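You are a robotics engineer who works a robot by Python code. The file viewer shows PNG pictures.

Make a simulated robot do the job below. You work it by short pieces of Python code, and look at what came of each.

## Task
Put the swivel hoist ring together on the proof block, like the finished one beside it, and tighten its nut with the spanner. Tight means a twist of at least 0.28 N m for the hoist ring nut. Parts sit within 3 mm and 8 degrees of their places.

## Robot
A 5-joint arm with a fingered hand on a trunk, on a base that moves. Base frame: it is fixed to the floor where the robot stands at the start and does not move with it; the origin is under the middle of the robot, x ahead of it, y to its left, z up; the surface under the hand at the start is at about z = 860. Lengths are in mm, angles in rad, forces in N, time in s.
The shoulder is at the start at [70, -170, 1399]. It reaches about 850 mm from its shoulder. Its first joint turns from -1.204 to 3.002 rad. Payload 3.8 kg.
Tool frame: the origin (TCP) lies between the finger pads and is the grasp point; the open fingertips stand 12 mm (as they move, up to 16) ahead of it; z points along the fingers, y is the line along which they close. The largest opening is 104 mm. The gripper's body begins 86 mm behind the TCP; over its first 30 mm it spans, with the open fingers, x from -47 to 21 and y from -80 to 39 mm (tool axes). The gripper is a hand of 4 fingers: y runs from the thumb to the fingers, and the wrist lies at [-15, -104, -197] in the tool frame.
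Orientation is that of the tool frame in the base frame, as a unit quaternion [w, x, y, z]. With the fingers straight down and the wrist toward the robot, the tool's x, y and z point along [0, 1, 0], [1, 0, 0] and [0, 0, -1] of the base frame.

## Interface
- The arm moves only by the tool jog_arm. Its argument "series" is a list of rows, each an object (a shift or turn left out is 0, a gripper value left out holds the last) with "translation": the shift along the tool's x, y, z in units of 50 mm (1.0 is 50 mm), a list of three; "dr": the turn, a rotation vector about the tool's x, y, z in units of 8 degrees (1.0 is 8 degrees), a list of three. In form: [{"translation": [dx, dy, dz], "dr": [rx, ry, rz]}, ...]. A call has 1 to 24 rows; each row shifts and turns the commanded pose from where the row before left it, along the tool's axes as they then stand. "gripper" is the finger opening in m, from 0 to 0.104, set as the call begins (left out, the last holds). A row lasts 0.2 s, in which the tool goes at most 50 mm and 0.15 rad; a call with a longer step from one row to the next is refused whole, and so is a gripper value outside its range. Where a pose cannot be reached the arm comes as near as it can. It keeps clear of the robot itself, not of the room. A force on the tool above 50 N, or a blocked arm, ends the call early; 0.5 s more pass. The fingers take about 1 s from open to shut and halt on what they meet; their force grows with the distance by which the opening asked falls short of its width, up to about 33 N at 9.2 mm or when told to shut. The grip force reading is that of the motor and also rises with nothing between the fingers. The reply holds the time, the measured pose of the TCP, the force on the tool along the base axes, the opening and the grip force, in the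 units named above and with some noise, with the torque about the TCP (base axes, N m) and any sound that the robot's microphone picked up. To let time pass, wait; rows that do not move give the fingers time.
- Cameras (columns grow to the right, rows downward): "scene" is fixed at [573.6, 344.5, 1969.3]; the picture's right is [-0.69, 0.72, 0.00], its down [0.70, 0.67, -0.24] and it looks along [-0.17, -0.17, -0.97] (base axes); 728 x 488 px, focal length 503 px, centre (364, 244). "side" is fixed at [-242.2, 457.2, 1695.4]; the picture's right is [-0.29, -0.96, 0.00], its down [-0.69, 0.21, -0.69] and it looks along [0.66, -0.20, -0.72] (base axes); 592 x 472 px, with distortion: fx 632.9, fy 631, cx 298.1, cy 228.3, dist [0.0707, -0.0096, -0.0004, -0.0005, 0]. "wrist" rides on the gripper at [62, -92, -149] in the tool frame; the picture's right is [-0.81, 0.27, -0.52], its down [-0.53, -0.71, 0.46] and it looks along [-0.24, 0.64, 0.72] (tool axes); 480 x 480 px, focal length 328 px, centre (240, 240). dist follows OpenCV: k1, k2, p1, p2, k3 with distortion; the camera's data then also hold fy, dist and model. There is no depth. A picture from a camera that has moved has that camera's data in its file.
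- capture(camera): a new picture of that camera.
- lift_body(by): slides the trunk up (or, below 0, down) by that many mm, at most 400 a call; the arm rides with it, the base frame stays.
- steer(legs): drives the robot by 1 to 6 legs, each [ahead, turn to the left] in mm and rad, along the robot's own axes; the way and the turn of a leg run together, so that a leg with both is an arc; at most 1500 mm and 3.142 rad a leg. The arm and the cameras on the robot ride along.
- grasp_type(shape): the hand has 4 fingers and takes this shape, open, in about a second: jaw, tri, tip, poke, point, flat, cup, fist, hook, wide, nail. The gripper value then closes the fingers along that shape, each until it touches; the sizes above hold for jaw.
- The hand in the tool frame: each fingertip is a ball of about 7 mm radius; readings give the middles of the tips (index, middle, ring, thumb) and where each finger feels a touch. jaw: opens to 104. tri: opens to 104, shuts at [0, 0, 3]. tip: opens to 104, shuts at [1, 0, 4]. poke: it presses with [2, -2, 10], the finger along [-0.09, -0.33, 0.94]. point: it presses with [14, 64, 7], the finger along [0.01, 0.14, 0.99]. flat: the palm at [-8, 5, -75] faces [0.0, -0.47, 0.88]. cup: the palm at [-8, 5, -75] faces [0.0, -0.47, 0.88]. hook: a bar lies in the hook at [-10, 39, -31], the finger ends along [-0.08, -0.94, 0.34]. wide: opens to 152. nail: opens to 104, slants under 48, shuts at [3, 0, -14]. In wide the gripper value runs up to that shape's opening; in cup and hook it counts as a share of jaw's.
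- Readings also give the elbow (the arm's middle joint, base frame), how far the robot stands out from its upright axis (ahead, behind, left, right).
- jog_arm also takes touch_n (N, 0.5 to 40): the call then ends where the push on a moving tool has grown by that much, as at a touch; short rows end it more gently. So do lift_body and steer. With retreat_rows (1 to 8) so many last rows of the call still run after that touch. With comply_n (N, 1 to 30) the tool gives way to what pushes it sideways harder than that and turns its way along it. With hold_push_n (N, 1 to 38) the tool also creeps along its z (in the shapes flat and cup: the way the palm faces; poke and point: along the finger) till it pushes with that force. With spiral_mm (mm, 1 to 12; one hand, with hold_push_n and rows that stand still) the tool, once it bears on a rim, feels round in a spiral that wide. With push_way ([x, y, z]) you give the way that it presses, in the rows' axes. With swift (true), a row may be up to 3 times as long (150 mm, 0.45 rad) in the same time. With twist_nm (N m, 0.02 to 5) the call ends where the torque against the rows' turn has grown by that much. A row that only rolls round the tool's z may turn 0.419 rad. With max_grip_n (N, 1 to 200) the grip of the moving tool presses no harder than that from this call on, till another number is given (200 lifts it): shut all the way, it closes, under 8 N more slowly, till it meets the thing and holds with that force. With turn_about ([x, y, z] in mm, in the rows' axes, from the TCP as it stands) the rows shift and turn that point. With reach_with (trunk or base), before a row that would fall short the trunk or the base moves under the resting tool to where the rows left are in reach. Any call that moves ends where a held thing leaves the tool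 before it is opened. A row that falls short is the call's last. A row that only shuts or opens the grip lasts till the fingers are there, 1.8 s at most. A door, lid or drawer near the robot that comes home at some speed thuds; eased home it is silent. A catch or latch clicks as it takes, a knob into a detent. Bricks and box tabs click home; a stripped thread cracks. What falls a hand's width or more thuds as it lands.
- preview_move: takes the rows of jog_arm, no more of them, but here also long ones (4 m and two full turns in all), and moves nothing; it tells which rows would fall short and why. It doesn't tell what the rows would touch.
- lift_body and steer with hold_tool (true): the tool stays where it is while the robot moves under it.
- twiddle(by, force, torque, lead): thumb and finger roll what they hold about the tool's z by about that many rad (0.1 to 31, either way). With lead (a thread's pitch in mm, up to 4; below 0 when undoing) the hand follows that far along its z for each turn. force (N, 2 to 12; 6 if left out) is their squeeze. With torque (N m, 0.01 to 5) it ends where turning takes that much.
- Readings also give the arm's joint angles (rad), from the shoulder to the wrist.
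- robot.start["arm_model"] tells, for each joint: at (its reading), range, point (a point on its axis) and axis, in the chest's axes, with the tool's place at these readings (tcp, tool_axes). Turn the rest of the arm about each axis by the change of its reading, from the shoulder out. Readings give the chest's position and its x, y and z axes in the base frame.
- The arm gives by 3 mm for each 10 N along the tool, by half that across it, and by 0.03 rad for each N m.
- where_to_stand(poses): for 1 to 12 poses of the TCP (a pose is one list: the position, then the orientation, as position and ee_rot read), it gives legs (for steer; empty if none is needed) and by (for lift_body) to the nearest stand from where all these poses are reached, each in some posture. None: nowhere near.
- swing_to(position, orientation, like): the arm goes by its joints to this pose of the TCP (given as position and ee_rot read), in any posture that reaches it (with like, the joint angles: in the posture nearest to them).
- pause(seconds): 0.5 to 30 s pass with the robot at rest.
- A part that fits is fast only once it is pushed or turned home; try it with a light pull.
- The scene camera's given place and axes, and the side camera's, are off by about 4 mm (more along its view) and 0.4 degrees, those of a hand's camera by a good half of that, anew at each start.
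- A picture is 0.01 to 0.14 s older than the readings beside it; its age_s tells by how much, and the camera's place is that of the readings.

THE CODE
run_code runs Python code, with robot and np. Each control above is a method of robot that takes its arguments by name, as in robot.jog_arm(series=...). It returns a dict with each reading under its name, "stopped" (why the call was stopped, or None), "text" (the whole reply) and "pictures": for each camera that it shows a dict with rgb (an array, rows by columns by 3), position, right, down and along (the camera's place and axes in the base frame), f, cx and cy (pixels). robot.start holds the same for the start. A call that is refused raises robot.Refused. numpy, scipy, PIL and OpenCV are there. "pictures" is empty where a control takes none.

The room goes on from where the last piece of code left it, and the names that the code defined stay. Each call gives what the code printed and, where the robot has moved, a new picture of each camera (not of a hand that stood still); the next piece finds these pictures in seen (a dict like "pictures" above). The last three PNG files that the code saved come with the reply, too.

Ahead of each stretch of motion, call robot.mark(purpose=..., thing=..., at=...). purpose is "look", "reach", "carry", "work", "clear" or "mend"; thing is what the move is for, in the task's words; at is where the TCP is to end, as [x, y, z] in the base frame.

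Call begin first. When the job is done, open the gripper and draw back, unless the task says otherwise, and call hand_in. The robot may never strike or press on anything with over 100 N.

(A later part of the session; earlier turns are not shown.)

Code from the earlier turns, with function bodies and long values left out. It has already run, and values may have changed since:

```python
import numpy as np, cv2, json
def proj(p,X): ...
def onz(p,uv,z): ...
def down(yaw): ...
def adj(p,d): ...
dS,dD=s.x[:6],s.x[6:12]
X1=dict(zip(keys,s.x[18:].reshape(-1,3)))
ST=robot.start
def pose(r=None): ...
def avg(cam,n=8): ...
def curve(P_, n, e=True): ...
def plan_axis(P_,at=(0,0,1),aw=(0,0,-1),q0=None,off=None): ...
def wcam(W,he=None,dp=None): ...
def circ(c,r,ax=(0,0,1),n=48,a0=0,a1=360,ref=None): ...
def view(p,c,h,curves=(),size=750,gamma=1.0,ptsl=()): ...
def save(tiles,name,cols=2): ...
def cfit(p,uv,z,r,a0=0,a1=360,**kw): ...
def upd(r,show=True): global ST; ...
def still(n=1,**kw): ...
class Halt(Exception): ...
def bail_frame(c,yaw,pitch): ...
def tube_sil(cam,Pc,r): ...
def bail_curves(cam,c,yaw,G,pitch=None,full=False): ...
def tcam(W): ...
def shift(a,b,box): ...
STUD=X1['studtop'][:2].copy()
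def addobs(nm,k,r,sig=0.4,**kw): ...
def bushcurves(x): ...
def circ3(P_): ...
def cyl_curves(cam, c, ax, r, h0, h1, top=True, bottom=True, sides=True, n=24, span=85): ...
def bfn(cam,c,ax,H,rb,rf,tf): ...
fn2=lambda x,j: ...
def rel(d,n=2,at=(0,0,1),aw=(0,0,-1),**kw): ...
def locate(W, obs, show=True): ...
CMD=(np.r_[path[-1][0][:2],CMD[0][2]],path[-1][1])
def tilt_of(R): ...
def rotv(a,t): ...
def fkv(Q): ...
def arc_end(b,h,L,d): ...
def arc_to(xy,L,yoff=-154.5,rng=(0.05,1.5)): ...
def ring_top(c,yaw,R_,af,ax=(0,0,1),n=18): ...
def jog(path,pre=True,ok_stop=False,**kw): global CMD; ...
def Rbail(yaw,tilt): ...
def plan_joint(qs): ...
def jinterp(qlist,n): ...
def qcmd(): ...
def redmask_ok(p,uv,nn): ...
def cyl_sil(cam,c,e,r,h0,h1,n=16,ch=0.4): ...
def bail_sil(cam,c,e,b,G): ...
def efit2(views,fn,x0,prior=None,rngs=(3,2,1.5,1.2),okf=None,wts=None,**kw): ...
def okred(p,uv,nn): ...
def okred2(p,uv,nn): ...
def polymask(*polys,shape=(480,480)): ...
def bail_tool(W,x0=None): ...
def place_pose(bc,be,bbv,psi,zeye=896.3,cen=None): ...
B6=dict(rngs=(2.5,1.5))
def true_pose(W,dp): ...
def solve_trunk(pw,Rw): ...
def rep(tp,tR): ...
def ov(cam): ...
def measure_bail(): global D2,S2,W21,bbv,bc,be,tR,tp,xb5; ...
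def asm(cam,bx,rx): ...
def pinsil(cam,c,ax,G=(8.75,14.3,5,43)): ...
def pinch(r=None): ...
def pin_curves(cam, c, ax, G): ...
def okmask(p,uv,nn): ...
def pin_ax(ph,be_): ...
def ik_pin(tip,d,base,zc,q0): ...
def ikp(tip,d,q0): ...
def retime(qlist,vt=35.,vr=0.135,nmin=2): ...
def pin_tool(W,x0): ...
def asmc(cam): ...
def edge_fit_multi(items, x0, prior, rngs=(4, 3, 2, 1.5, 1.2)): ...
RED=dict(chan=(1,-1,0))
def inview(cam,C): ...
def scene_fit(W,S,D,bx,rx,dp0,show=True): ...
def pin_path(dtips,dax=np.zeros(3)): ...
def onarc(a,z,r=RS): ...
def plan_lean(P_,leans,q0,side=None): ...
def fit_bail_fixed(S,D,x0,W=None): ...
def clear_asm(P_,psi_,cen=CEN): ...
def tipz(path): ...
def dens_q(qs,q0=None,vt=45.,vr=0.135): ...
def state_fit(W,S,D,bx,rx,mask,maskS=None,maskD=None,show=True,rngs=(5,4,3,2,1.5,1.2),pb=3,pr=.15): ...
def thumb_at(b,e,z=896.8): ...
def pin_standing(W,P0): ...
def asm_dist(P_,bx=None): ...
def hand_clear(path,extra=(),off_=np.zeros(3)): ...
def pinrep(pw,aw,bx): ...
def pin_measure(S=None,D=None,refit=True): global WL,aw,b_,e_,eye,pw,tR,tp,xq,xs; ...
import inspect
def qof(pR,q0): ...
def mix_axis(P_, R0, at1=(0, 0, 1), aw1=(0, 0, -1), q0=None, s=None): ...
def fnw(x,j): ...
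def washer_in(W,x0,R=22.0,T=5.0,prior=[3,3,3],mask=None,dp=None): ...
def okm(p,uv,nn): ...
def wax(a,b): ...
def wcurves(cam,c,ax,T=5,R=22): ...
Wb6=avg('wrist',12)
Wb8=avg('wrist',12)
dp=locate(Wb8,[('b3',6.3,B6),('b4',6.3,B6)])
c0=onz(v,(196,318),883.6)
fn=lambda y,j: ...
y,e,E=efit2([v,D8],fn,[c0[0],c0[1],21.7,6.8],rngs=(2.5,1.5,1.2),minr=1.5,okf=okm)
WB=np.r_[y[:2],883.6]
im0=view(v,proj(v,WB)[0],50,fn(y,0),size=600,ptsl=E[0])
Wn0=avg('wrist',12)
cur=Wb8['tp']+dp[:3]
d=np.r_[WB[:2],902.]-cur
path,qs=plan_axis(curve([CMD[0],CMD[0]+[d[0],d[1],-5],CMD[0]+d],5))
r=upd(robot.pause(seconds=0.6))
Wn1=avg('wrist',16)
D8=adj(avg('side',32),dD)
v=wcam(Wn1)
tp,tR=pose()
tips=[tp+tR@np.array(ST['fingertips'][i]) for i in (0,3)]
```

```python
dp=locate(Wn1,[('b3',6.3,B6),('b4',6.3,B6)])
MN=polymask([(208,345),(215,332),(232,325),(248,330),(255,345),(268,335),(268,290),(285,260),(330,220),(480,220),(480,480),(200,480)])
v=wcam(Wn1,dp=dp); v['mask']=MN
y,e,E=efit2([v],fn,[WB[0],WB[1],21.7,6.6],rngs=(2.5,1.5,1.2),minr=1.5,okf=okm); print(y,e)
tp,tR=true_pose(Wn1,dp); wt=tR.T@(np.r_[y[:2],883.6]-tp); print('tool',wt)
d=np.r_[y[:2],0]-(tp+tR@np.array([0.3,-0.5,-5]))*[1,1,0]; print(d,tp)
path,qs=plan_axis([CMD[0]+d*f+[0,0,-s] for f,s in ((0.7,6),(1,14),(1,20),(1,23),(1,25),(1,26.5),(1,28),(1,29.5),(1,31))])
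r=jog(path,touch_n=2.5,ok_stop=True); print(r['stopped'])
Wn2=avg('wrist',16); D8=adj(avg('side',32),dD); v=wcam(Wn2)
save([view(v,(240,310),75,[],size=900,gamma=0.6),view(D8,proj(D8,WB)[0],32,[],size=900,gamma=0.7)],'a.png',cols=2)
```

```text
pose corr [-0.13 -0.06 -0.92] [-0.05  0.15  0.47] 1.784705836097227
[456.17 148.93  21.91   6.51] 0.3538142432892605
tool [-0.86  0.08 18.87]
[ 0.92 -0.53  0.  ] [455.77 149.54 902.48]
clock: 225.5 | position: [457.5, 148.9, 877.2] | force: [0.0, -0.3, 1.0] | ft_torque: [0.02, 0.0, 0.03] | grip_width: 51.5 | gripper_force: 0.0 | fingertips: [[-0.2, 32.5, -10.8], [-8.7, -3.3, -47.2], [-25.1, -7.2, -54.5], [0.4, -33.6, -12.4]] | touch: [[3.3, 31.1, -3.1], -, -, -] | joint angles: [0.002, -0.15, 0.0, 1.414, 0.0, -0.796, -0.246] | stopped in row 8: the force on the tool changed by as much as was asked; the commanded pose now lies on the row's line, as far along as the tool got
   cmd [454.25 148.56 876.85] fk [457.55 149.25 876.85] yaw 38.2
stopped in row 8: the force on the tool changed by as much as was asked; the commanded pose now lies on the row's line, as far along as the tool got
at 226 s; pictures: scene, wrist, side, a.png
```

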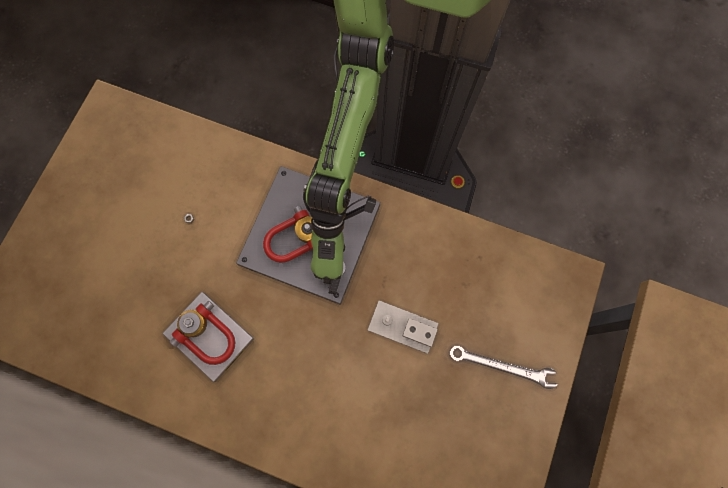

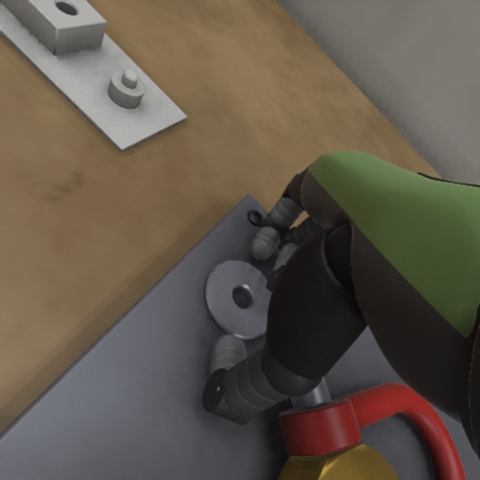

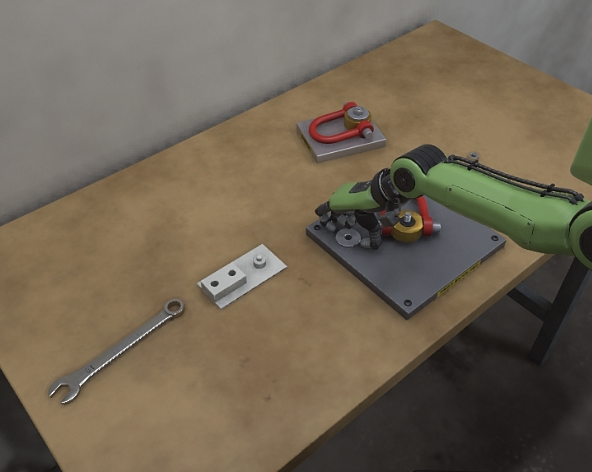

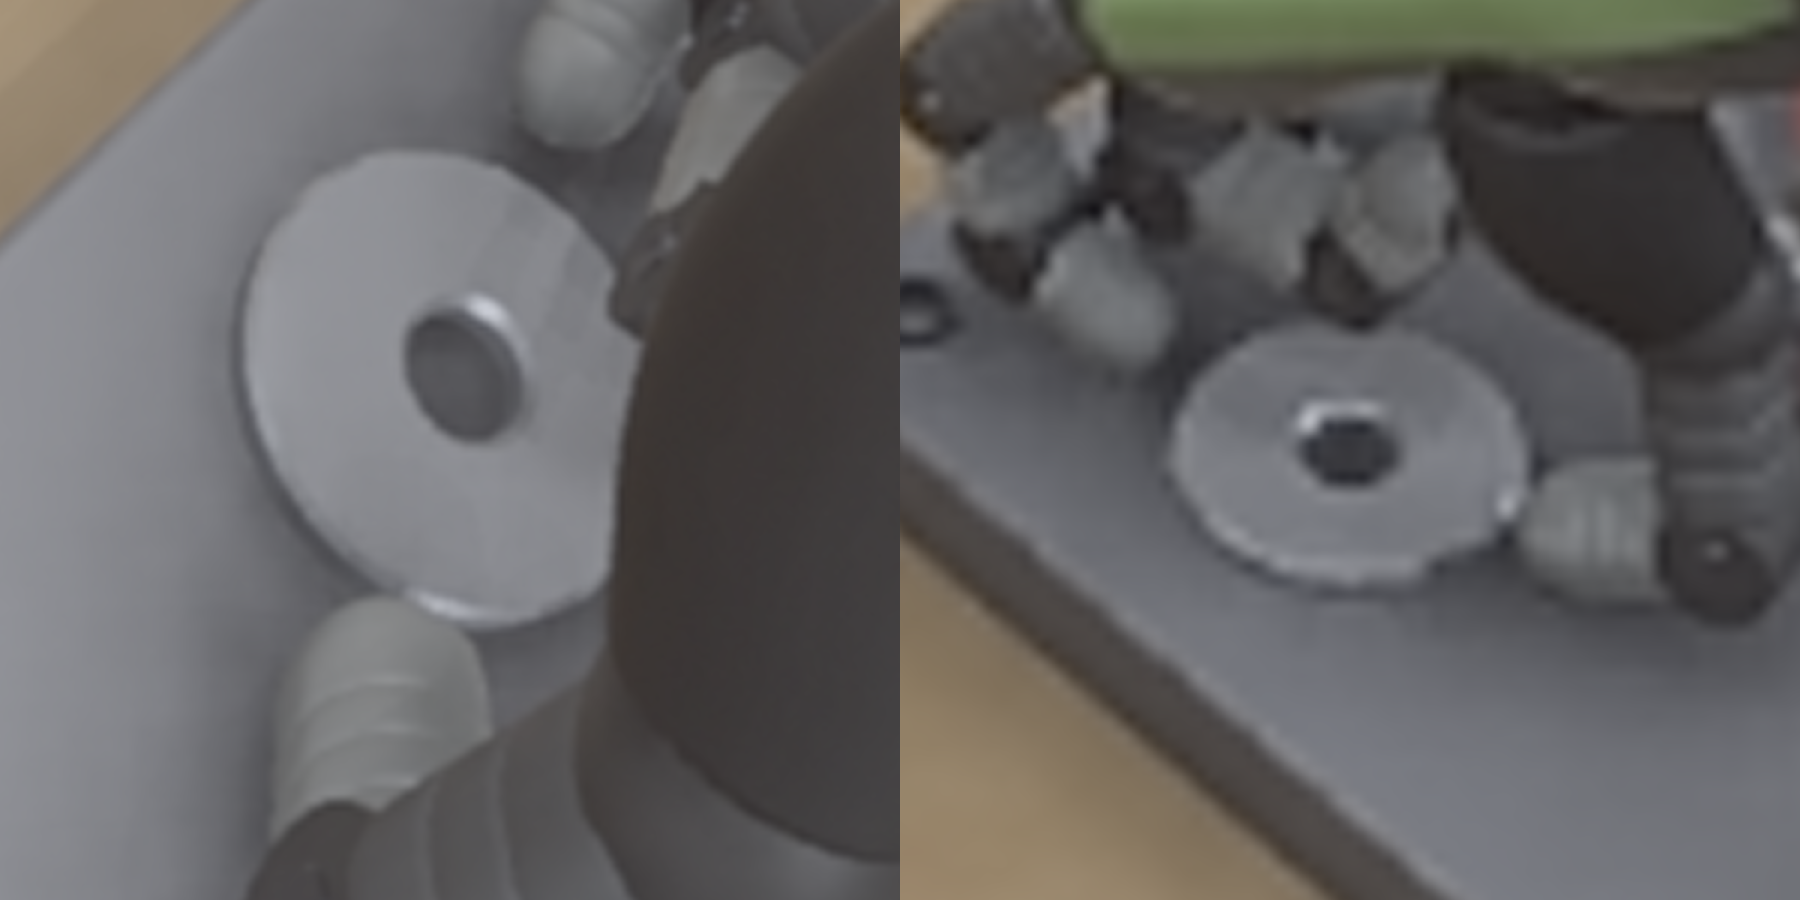

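```python
r=still(5,gripper=0.048,hold_push_n=3,max_grip_n=5); print(r['stopped'])
Wn3=avg('wrist',12)
r=still(6,gripper=0.0,hold_push_n=3,max_grip_n=5); print(r['text'])
Wn4=avg('wrist',16); D8=adj(avg('side',32),dD); v=wcam(Wn4)
save([view(wcam(Wn3),(240,310),75,[],size=660,gamma=0.6),view(v,(240,310),75,[],size=660,gamma=0.6),view(D8,proj(D8,WB)[0],32,[],size=660,gamma=0.7)],'a.png',cols=3)
```

```text
clock: 227.0 | position: [457.8, 148.6, 873.0] | force: [-0.1, 0.1, 2.9] | mean force: [-0.18, 0.1, 0.98] | ft_torque: [0.03, -0.03, -0.02] | grip_width: 47.6 | gripper_force: 0.2 | fingertips: [[1.7, 30.8, -13.7], [-8.7, -3.3, -47.2], [-25.1, -7.2, -54.5], [0.9, -31.1, -14.8]] | touch: [[4.8, 28.0, -6.6], -, -, [-1.8, -25.8, -6.0]] | joint angles: [0.005, -0.148, 0.0, 1.4, 0.0, -0.784, -0.244]
None
clock: 228.6 | position: [457.8, 148.6, 872.8] | force: [0.7, -1.0, 3.0] | mean force: [0.31, 0.29, 2.81] | ft_torque: [0.01, -0.01, 0.02] | grip_width: 39.9 | gripper_force: 5.0 | fingertips: [[1.6, 26.6, -14.3], [-8.8, -4.1, -55.7], [-25.7, -5.8, -64.1], [0.7, -27.1, -15.0]] | touch: [[1.2, 21.8, -9.9], -, -, [2.1, -21.6, -10.7]] | joint angles: [0.003, -0.148, 0.0, 1.398, 0.0, -0.777, -0.244]
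clock: 228.6
position: [457.8, 148.6, 872.8]
ee_rot: [-0.002, 0.438, 0.899, -0.001]
force: [0.7, -1.0, 3.0]
mean force: [0.31, 0.29, 2.81]
ft_torque: [0.01, -0.01, 0.02]
grip_width: 39.9
gripper_force: 5.0
shape: nail
fingertips: [[1.6, 26.6, -14.3], [-8.8, -4.1, -55.7], [-25.7, -5.8, -64.1], [0.7, -27.1, -15.0]]
touch: [[1.2, 21.8, -9.9], -, -, [2.1, -21.6, -10.7]]
joint angles: [0.003, -0.148, 0.0, 1.398, 0.0, -0.777, -0.244]
elbow: [145.8, -60.9, 1148.2]
joints allow a turn about the tool's z of: [0.0, 0.0]
trunk travel left (down, up): [-935.0, 5.0]
robot x, y, heading: [9.2, -1.1, 0.467]
stands out: [538.0, 272.0, 309.0, 309.0]
chest position: [2.5, 0.6, 1482.9]
chest axes: [[0.8932, 0.4497, 0.0004], [-0.4497, 0.8932, 0.0], [-0.0003, -0.0002, 1.0]]
at 229 s; pictures: scene, wrist, side, a.png
```

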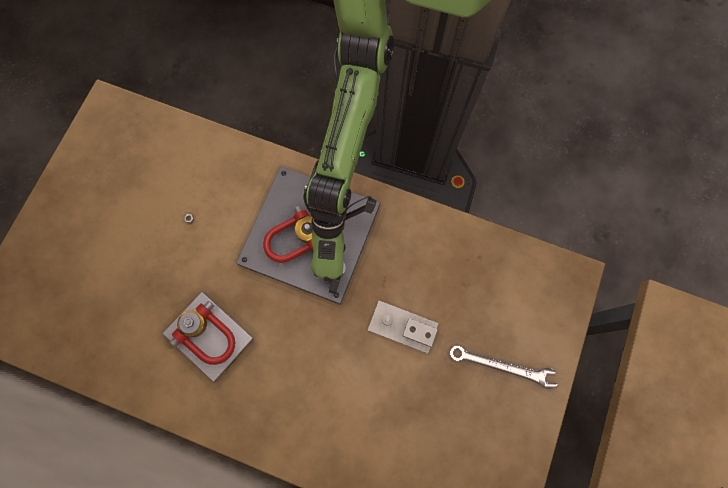

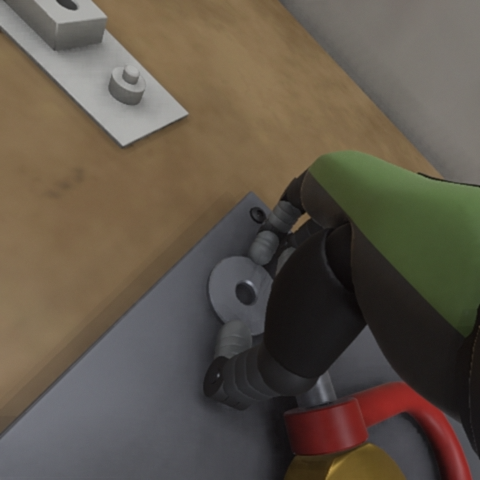

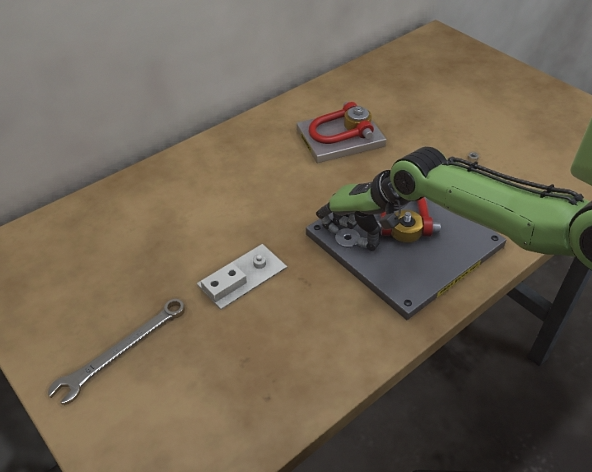

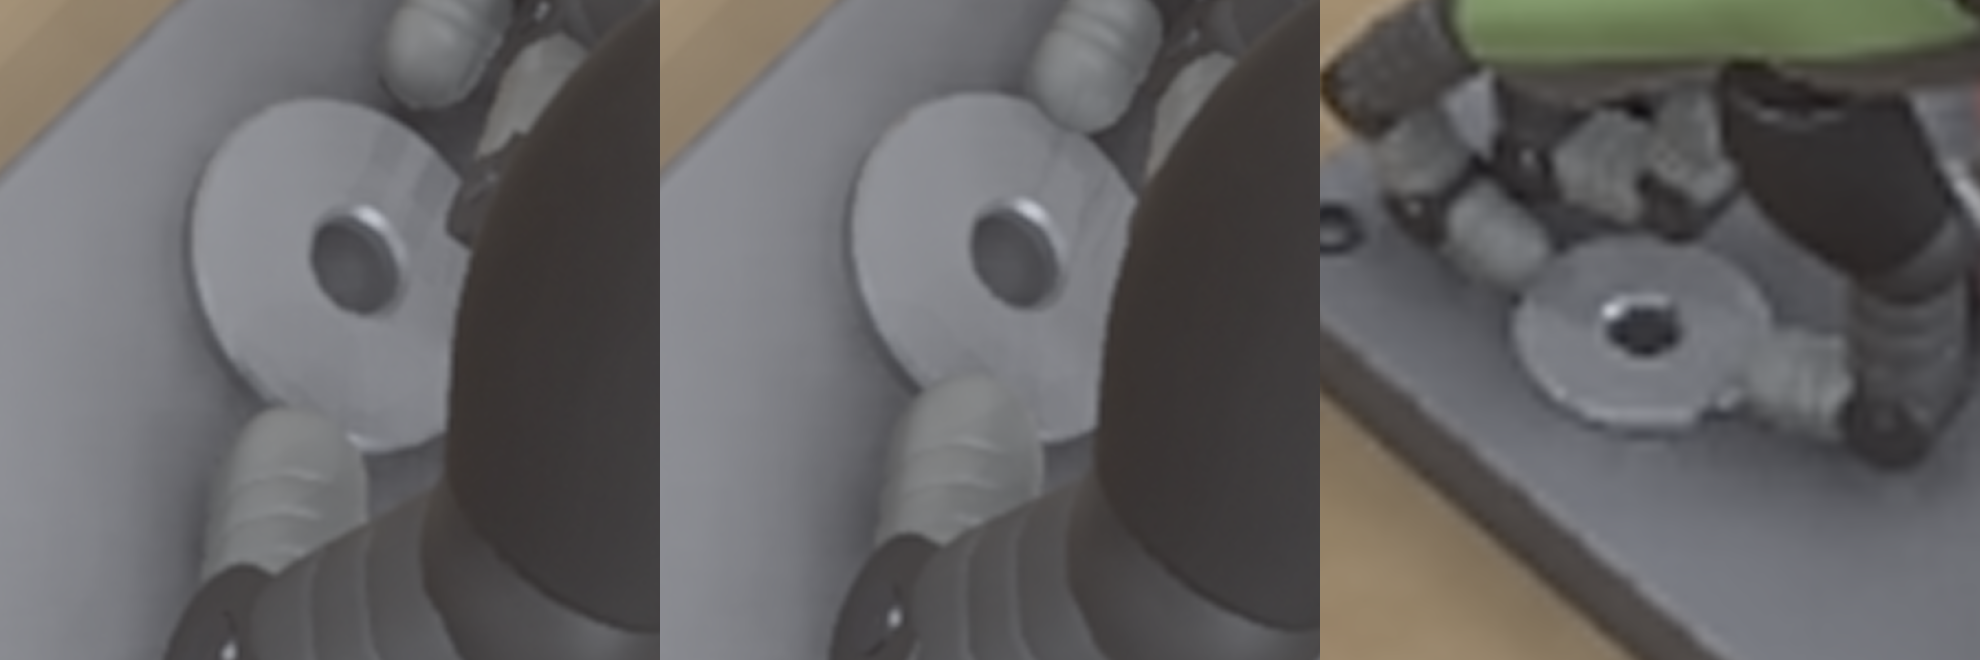

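```python
pth,qs=plan_axis([np.r_[CMD[0][:2],871.8]]); CMD=pth[0]
robot.mark(purpose='carry',thing='washer',at=[440.1,48.2,903.0])
path,qs=plan_axis([CMD[0]+[0,0,s] for s in (3,9,16)])
r=jog(path+[path[-1]]*2)
Wn5=avg('wrist',16); D8=adj(avg('side',32),dD); v=wcam(Wn5)
print(shift(Wn4,Wn5,(228,272,262,312)))
save([view(v,(240,310),75,[],size=700,gamma=0.6),view(D8,proj(D8,WB+[0,0,12])[0],32,[],size=700,gamma=0.7)],'a.png',cols=2)
```

```text
clock: 229.7 | position: [457.3, 148.8, 889.1] | force: [-0.3, 0.0, -0.8] | mean force: [0.43, -0.14, -0.85] | ft_torque: [0.01, 0.01, -0.04] | grip_width: 36.9 | gripper_force: 5.0 | fingertips: [[1.7, 25.9, -14.9], [-8.5, -2.7, -56.6], [-25.5, -5.3, -64.5], [2.5, -26.7, -15.2]] | touch: [[0.3, 21.3, -8.0], -, -, [1.8, -22.1, -8.5]] | joint angles: [-0.01, -0.155, 0.0, 1.466, 0.0, -0.833, -0.25]
   cmd [454.25 148.56 887.8 ] fk [457.13 149.52 888.15] yaw 38.2
[-3.76  1.15]
at 230 s; pictures: scene, wrist, side, a.png
```

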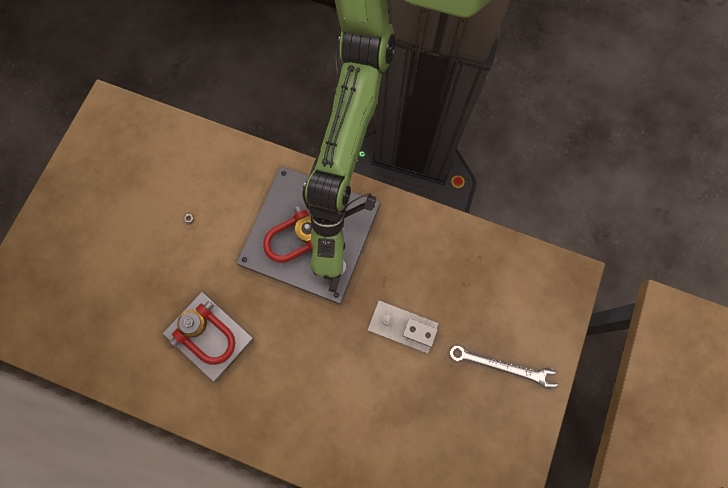

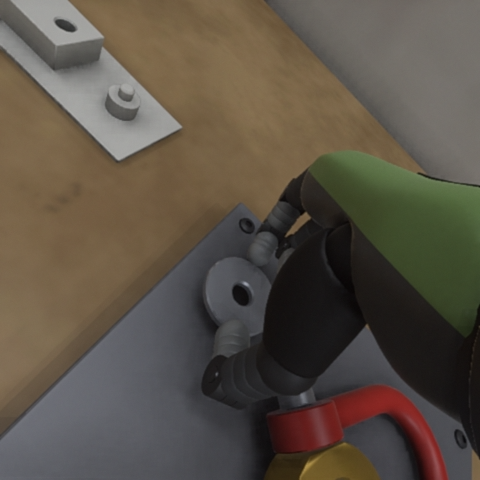

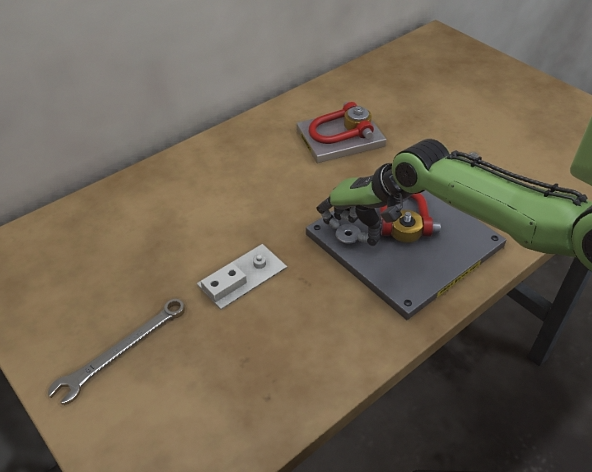

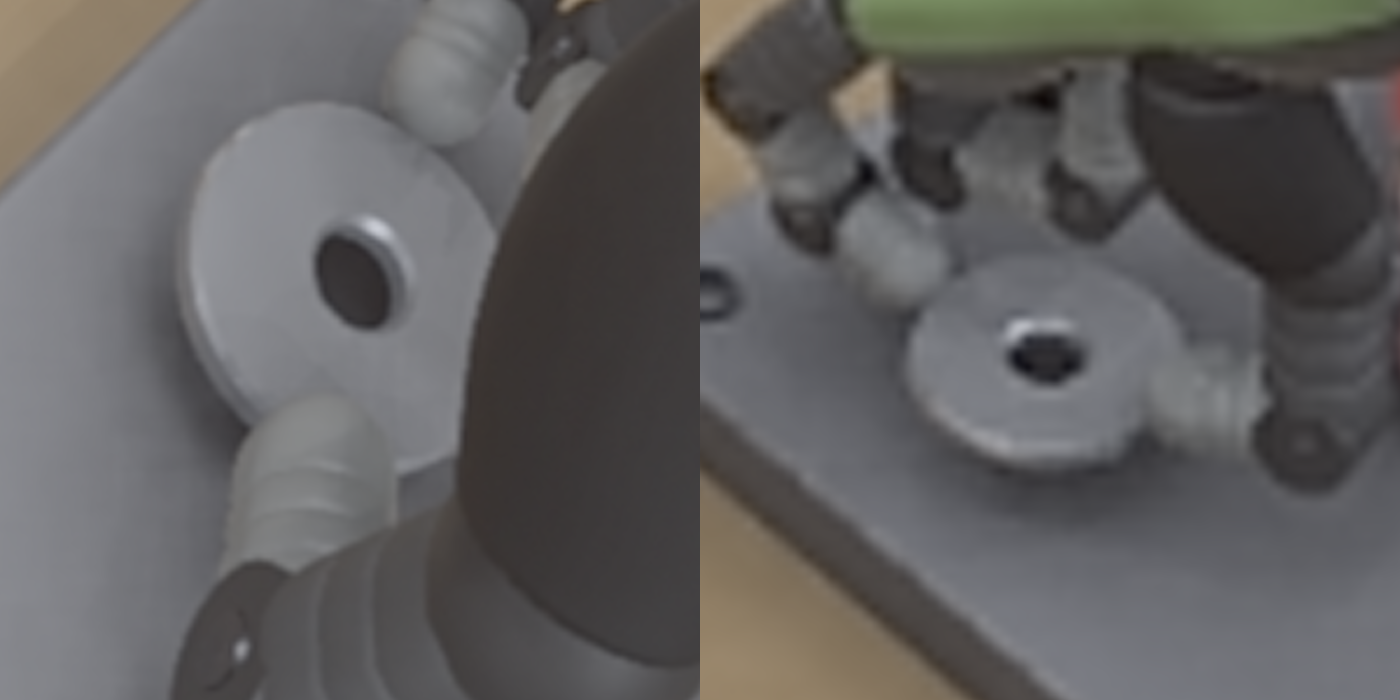

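```python
MN2=polymask([(211,345),(216,326),(230,316),(246,320),(253,335),(261,333),(262,300),(270,275),(262,269),(248,262),(246,245),(260,220),(480,220),(480,480),(200,480)])
def washer_tool(W,x0,show=True):
    t=tcam(W); t['mask']=MN2
    def fn(x,j):
        c=np.array(x[:3]); ax=wax(x[3],x[4]); V=t['position']-c; Vp=V-ax*(V@ax)
        return [circ(c+0.3*ax,21.8,ax,n=40,a0=95,a1=265,ref=Vp),circ(c+3.7*ax,21.8,ax,n=30,a0=-85,a1=85,ref=Vp),circ(c+0.3*ax,6.7,ax,n=14,a0=-65,a1=65,ref=Vp),circ(c+3.7*ax,6.6,ax,n=12,a0=130,a1=230,ref=Vp)]
    x,e,E=efit2([t],fn,x0,prior=[2,2,1,.2,.2],okf=okmask,rngs=(2.5,2,1.5,1.0),minr=1.5)
    print('washer in tool',x[:3],'tilt',np.degrees(x[3:]),'rms %.2f'%e)
    return x,view(t,(238,297),48,fn(x,0),size=700,gamma=0.6,ptsl=E[0])
xa,ia=washer_tool(Wn4,[1,0,-10.8,0,0]); xb,ib=washer_tool(Wn5,[1.5,0,-8.6,0,0.05])
save([ia,ib],'a.png',cols=2)
```

```text
washer in tool [-0.4   2.73 -8.79] tilt [-1.6  -5.32] rms 0.37
washer in tool [ 1.18  0.49 -7.37] tilt [-2.75  5.3 ] rms 0.49
at 230 s; pictures: a.png
```

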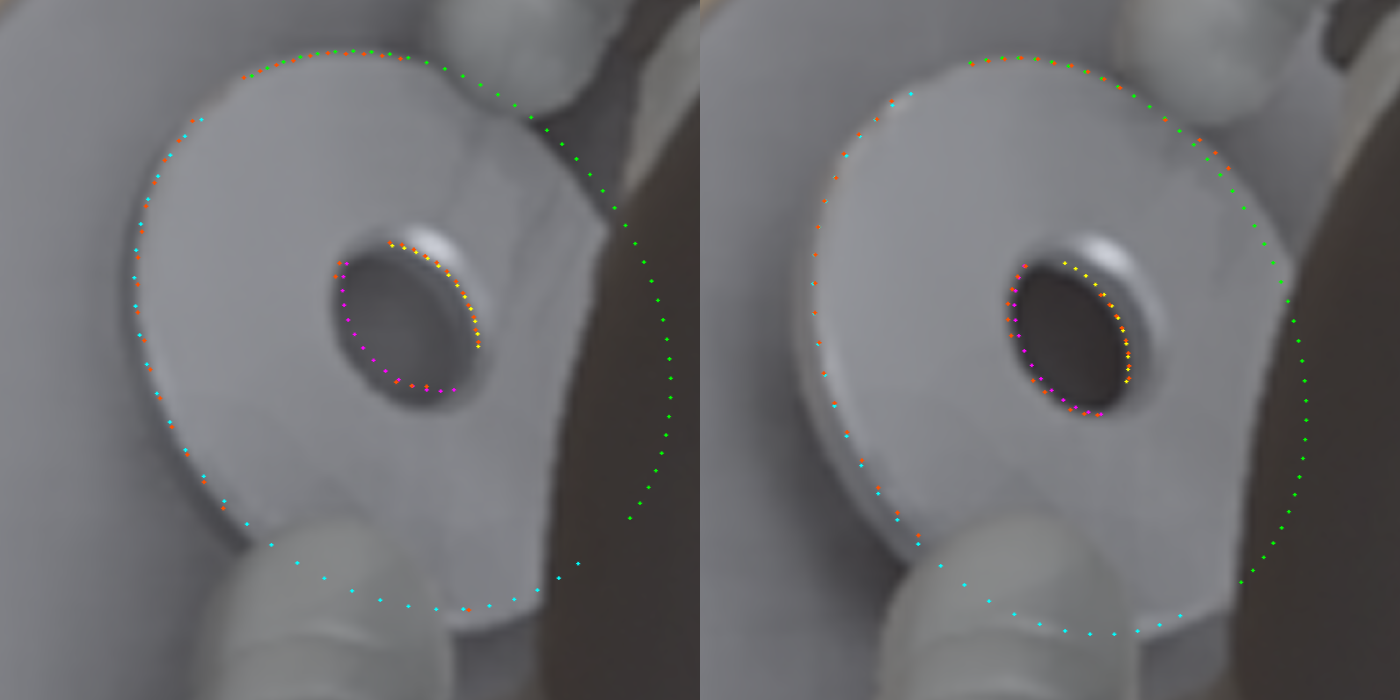

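```python
def washer_tool(W,x0,zp=1.0):
    t=tcam(W); t['mask']=MN2
    def fn(x,j):
        c=np.array(x[:3]); ax=wax(x[3],x[4]); V=t['position']-c; Vp=V-ax*(V@ax)
        return [circ(c+0.2*ax,21.8,ax,n=64,ref=Vp),circ(c+0.4*ax,6.65,ax,n=16,a0=-85,a1=85,ref=Vp)]
    x,e,E=efit2([t],fn,x0,prior=[2,2,zp,.2,.2],okf=okmask,rngs=(2,1.5,1.0),minr=1.5)
    print('washer in tool',x[:3],'tilt',np.degrees(x[3:]),'rms %.2f'%e)
    return x,view(t,(238,297),48,fn(x,0),size=700,gamma=0.6,ptsl=E[0])
xa,ia=washer_tool(Wn4,[0.6,0,-10.8,0,0],0.3); xb,ib=washer_tool(Wn5,[1.2,0,-8.6,0,0.09],0.3)
save([ia,ib],'a.png',cols=2)
```

```text
washer in tool [  0.89  -0.43 -10.93] tilt [ 1.15 -3.56] rms 0.22
washer in tool [ 2.15 -0.93 -9.15] tilt [-1.56 -0.71] rms 0.33
at 230 s; pictures: a.png
```

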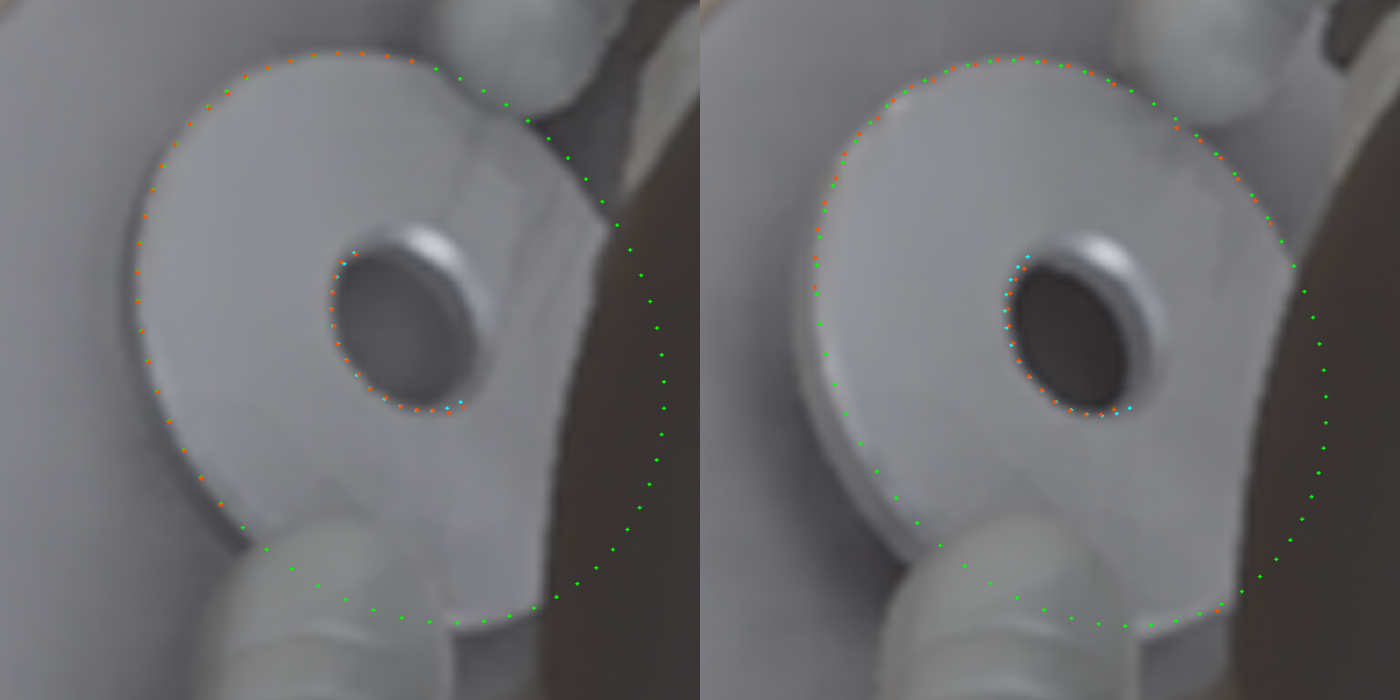

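```python
off=np.array([2.8,1.0,0.8]); wc=np.array([1.8,-0.6,-5.0])
pt=np.r_[STUD,934.5]-down(np.radians(26.7))@wc-off; print(pt)
P_=curve([CMD[0],CMD[0]+[0,0,42],pt+[4,25,8],pt],11)
path,qs=plan_axis(P_)
ex=[(np.array([1.8+22*np.cos(a),-0.6+22*np.sin(a),-7]),2) for a in np.radians(np.arange(0,360,30))]+[(np.array([0,-48,-14.]),8)]
print(hand_clear(path,ex,off))
r=jog(path)
Wn6=avg('wrist',16); D8=adj(avg('side',32),dD); v=wcam(Wn6)
print(shift(Wn5,Wn6,(232,266,262,284)))
xb,ib=washer_tool(Wn6,xb,0.3)
save([ib,view(v,(230,310),100,[],size=700,gamma=0.7),view(D8,proj(D8,np.r_[STUD,925])[0],32,[],size=700,gamma=0.7)],'a.png',cols=3)
```

```text
[438.37  46.07 928.7 ]
[21, 27, 28, 22, 19, 21, 12, 9, 9, 9, 13]
clock: 232.1 | position: [440.0, 47.2, 929.7] | force: [-0.1, 1.5, -0.5] | ft_torque: [0.01, 0.01, 0.03] | grip_width: 36.6 | gripper_force: 5.5 | fingertips: [[1.4, 25.7, -12.7], [-8.5, -2.7, -56.6], [-25.5, -5.3, -64.5], [2.0, -27.0, -14.6]] | touch: [[0.2, 21.8, -6.9], -, -, [2.4, -22.0, -8.1]] | joint angles: [-0.223, 0.003, 0.0, 1.833, 0.0, -0.972, 0.012]
   cmd [438.37  46.07 928.7 ] fk [440.33  46.41 928.73] yaw 26.1
[-0.57  0.11]
washer in tool [ 1.81 -1.23 -9.15] tilt [-0.34 -1.23] rms 0.31
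at 232 s; pictures: scene, wrist, side
```

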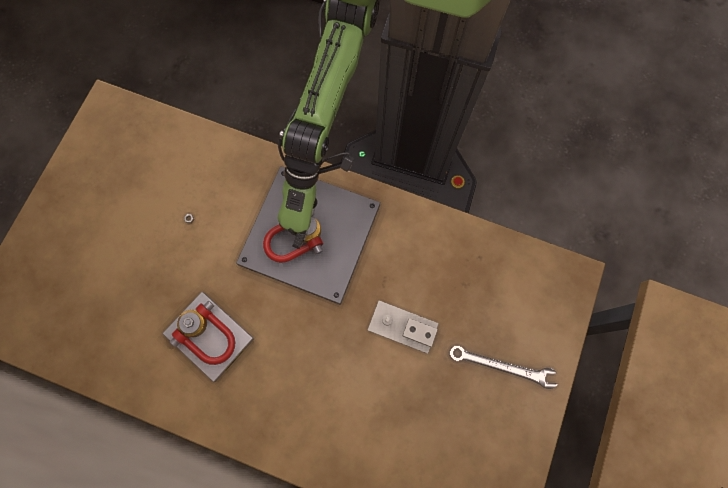

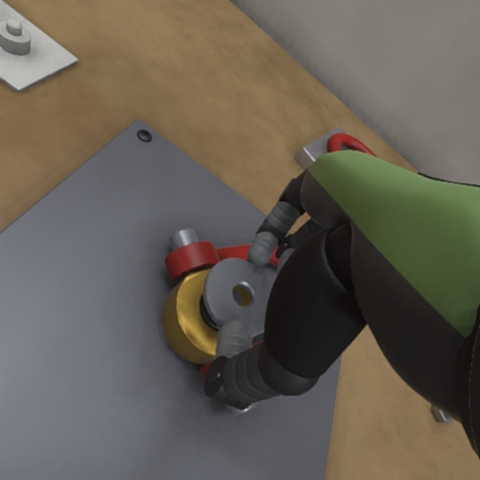

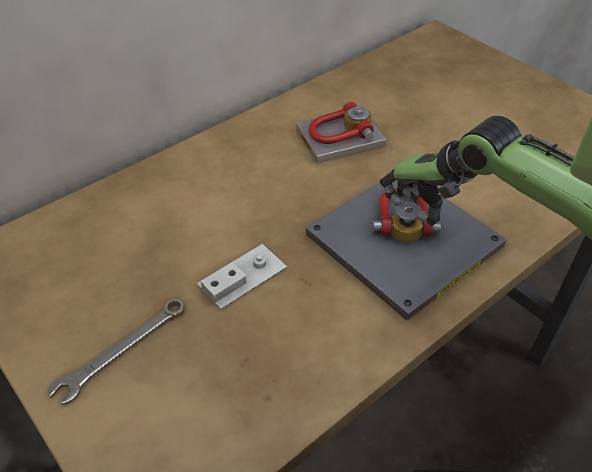

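```python
dp6=locate(Wb6,[('b3',6.3,B6),('b4',6.3,B6)]); v=wcam(Wb6,dp=dp6)
uu,xx,ee=cfit(v,proj(v,np.r_[STUD,927.4])[0],927.4,5.0,rngs=(2.5,1.5)); print('stud top',xx,ee)
u2,x2,e2=cfit(v,proj(v,np.r_[STUD,909.4])[0],909.4,12.6,rngs=(2.5,1.5)); print('bush',x2,e2)
im1=view(v,proj(v,np.r_[STUD,915])[0],65,[circ([xx[0],xx[1],927.4],xx[2],n=20),circ([x2[0],x2[1],909.4],x2[2],n=30),circ(np.r_[STUD,909],27.6)],size=660,gamma=0.7)
v=wcam(Wn6)
save([im1,view(v,(225,305),75,[circ(np.r_[STUD,909],27.6),circ(np.r_[STUD,909.4],12.6,n=30),circ(np.r_[STUD,927.4],6,n=20)],size=660,gamma=0.7),view(D8,proj(D8,np.r_[STUD,925])[0],28,[circ(np.r_[STUD,938.7],21.8),circ(np.r_[STUD,938.7],6.6,n=16),circ(np.r_[STUD,909],27.6)],size=660,gamma=0.7)],'a.png',cols=3)
```

```text
pose corr [-0.14  0.92  0.51] [ 0.06 -0.11  0.27] 1.921457071049899
stud top [439.99  47.97   5.02] 0.37656728514895116
bush [439.56  48.3   13.16] 0.46813206959095116
at 232 s; pictures: a.png
```

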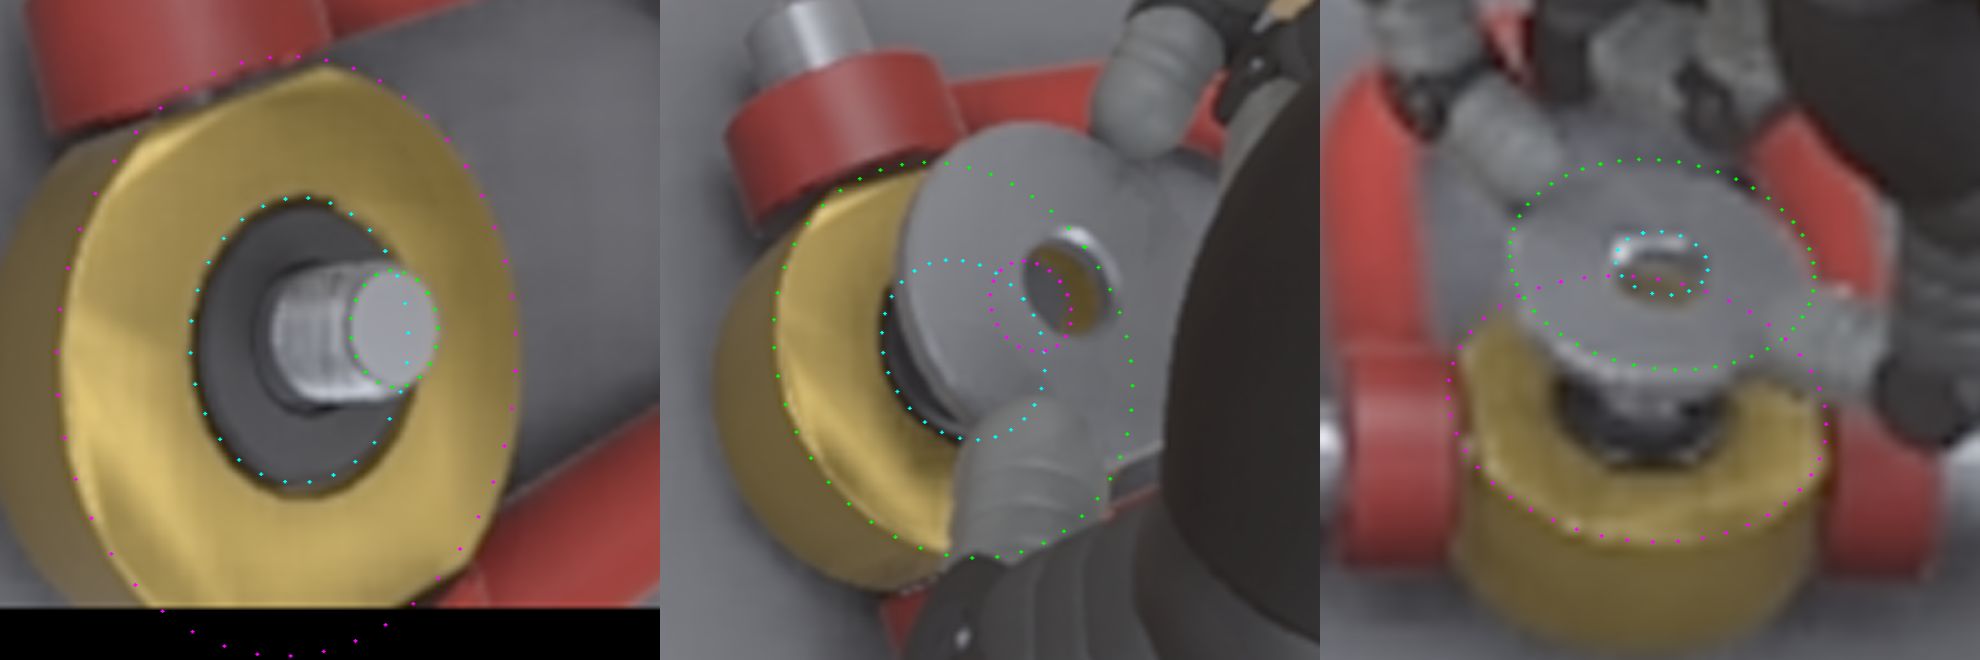

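```python
def asm_curves(cam,a):
    # a: ring x,y, eye x,y (centre of far eye), yaw, ring R top, ring z top, ring R bottom
    V=cam['position']-np.r_[a[:2],900]; V[2]=0; V/=np.linalg.norm(V); e=np.array([np.cos(a[4]),np.sin(a[4]),0]); ce=np.r_[a[2:4],896.6]
    top=circ(np.r_[a[:2],a[6]],a[5],n=30,a0=106,a1=216,ref=(1,0,0))
    bot=circ(np.r_[a[:2],884.5],a[7],n=26,a0=115,a1=205,ref=(1,0,0))
    return [top,bot]+cyl_sil(cam,ce,e,16.65,-8.05,8.05)+cyl_sil(cam,ce,e,9,8.05,23.05)[1:]
v6=wcam(Wb6,dp=dp6); v7=wcam(Wn6)
a0=np.array([440,47.8,451.8,81.2,np.radians(71),27.5,909,28])
save([view(v6,proj(v6,np.r_[STUD+[5,20],905])[0],90,asm_curves(v6,a0),size=900,gamma=0.7),view(v7,proj(v7,np.r_[STUD+[5,20],905])[0],80,asm_curves(v7,a0),size=900,gamma=0.7)],'a.png',cols=2)
```

```text
at 232 s; pictures: a.png
```

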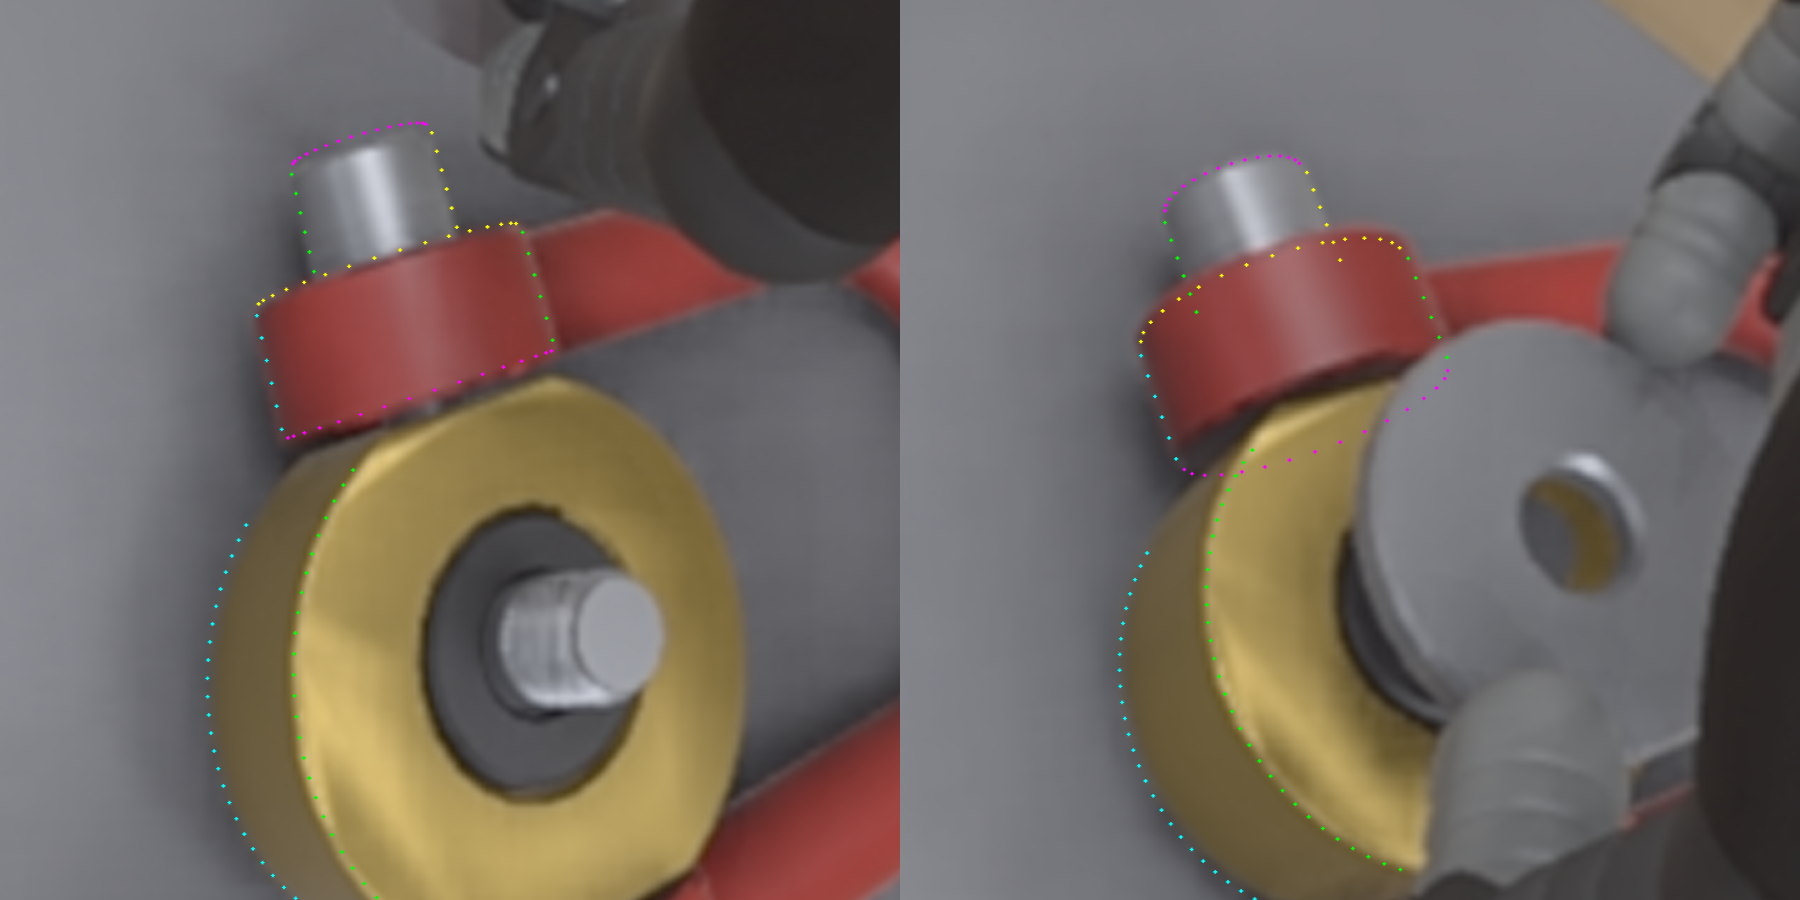

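```python
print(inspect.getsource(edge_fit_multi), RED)
def asm_items(cam,a,marks=('b3',)):
    cs=asm_curves(cam,a); ce=np.r_[a[2:4],896.6]; e=np.array([np.cos(a[4]),np.sin(a[4]),0])
    V=cam['position']-ce; inner=circ(ce-7.8*e,16.4,e,n=14,a0=-50,a1=50,ref=V)
    return [(cam,cs[0:1],{},None,0.6),(cam,cs[1:2],dict(chan=(0.5,0.5,-1)),None,1.0),(cam,cs[3:6]+[inner],RED,None,1.0),(cam,[circ(X1[k],6.3,n=20) for k in marks],{},None,1.0)]
def items(x):
    a=np.r_[x[6:13],x[13]]; c6=wcam(Wb6,dp=dp6); c7=wcam(Wn6,dp=x[:6])
    return asm_items(c6,a,('b3','b4'))+asm_items(c7,a)
x0=np.r_[np.zeros(6),a0]; sg=np.r_[1.5,1.5,1.5,.003,.003,.003,.4,.4,1,1,.03,.4,.3,.7]
x,e,E=edge_fit_multi(items,x0,lambda y:(y-x0)/sg); print(x[:3],x[3:6]*1000,x[6:],e); a1=x[6:]; dp7=x[:6]
tp,tR=true_pose(Wn6,dp7); ST_=np.array([440.0,48.0])
for xx_ in (xb,np.r_[1.3,-0.6,-8.2,xb[3:]]):
    wb=tp+tR@(xx_[:3]+4*wax(*xx_[3:])); print('washer bottom centre',wb,'offset',wb[:2]-ST_)
it=items(x); c7=it[4][0]
save([view(it[0][0],proj(v6,np.r_[STUD+[5,20],905])[0],90,sum([i[1] for i in it[:4]],[]),size=900,gamma=0.7),view(c7,proj(c7,np.r_[STUD+[5,20],905])[0],80,sum([i[1] for i in it[4:]],[]),size=900,gamma=0.7)],'a.png',cols=2)
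# side-camera check of the washer
y,e,E=efit2([D8],lambda y,j:[circ([y[0],y[1],y[2]],6.9,n=24)],[440,48,938.5],prior=[2,2,.1],rngs=(2,1.2)); print('side view hole',y)
```

```text
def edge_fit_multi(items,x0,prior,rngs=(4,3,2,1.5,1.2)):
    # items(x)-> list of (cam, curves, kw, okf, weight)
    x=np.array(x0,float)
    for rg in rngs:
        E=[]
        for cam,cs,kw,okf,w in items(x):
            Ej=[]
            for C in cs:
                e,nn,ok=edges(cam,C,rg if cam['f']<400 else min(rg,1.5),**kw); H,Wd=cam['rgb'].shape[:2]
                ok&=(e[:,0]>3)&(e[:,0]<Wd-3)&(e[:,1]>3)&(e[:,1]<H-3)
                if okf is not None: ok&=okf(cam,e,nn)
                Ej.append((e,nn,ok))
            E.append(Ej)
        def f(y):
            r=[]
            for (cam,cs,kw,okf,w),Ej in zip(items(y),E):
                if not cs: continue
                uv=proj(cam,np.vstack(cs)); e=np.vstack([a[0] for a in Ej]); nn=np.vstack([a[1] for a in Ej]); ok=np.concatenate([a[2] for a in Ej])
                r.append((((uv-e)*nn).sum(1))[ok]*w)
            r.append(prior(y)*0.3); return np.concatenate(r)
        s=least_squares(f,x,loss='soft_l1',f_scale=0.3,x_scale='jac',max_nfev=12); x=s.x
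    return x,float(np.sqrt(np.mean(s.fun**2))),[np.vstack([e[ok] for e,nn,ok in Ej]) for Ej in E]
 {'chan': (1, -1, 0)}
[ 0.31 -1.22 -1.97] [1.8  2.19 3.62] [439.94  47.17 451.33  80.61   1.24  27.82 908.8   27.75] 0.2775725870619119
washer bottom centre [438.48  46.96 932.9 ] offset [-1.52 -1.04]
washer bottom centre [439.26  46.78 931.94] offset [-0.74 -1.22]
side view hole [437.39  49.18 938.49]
at 232 s; pictures: a.png
```

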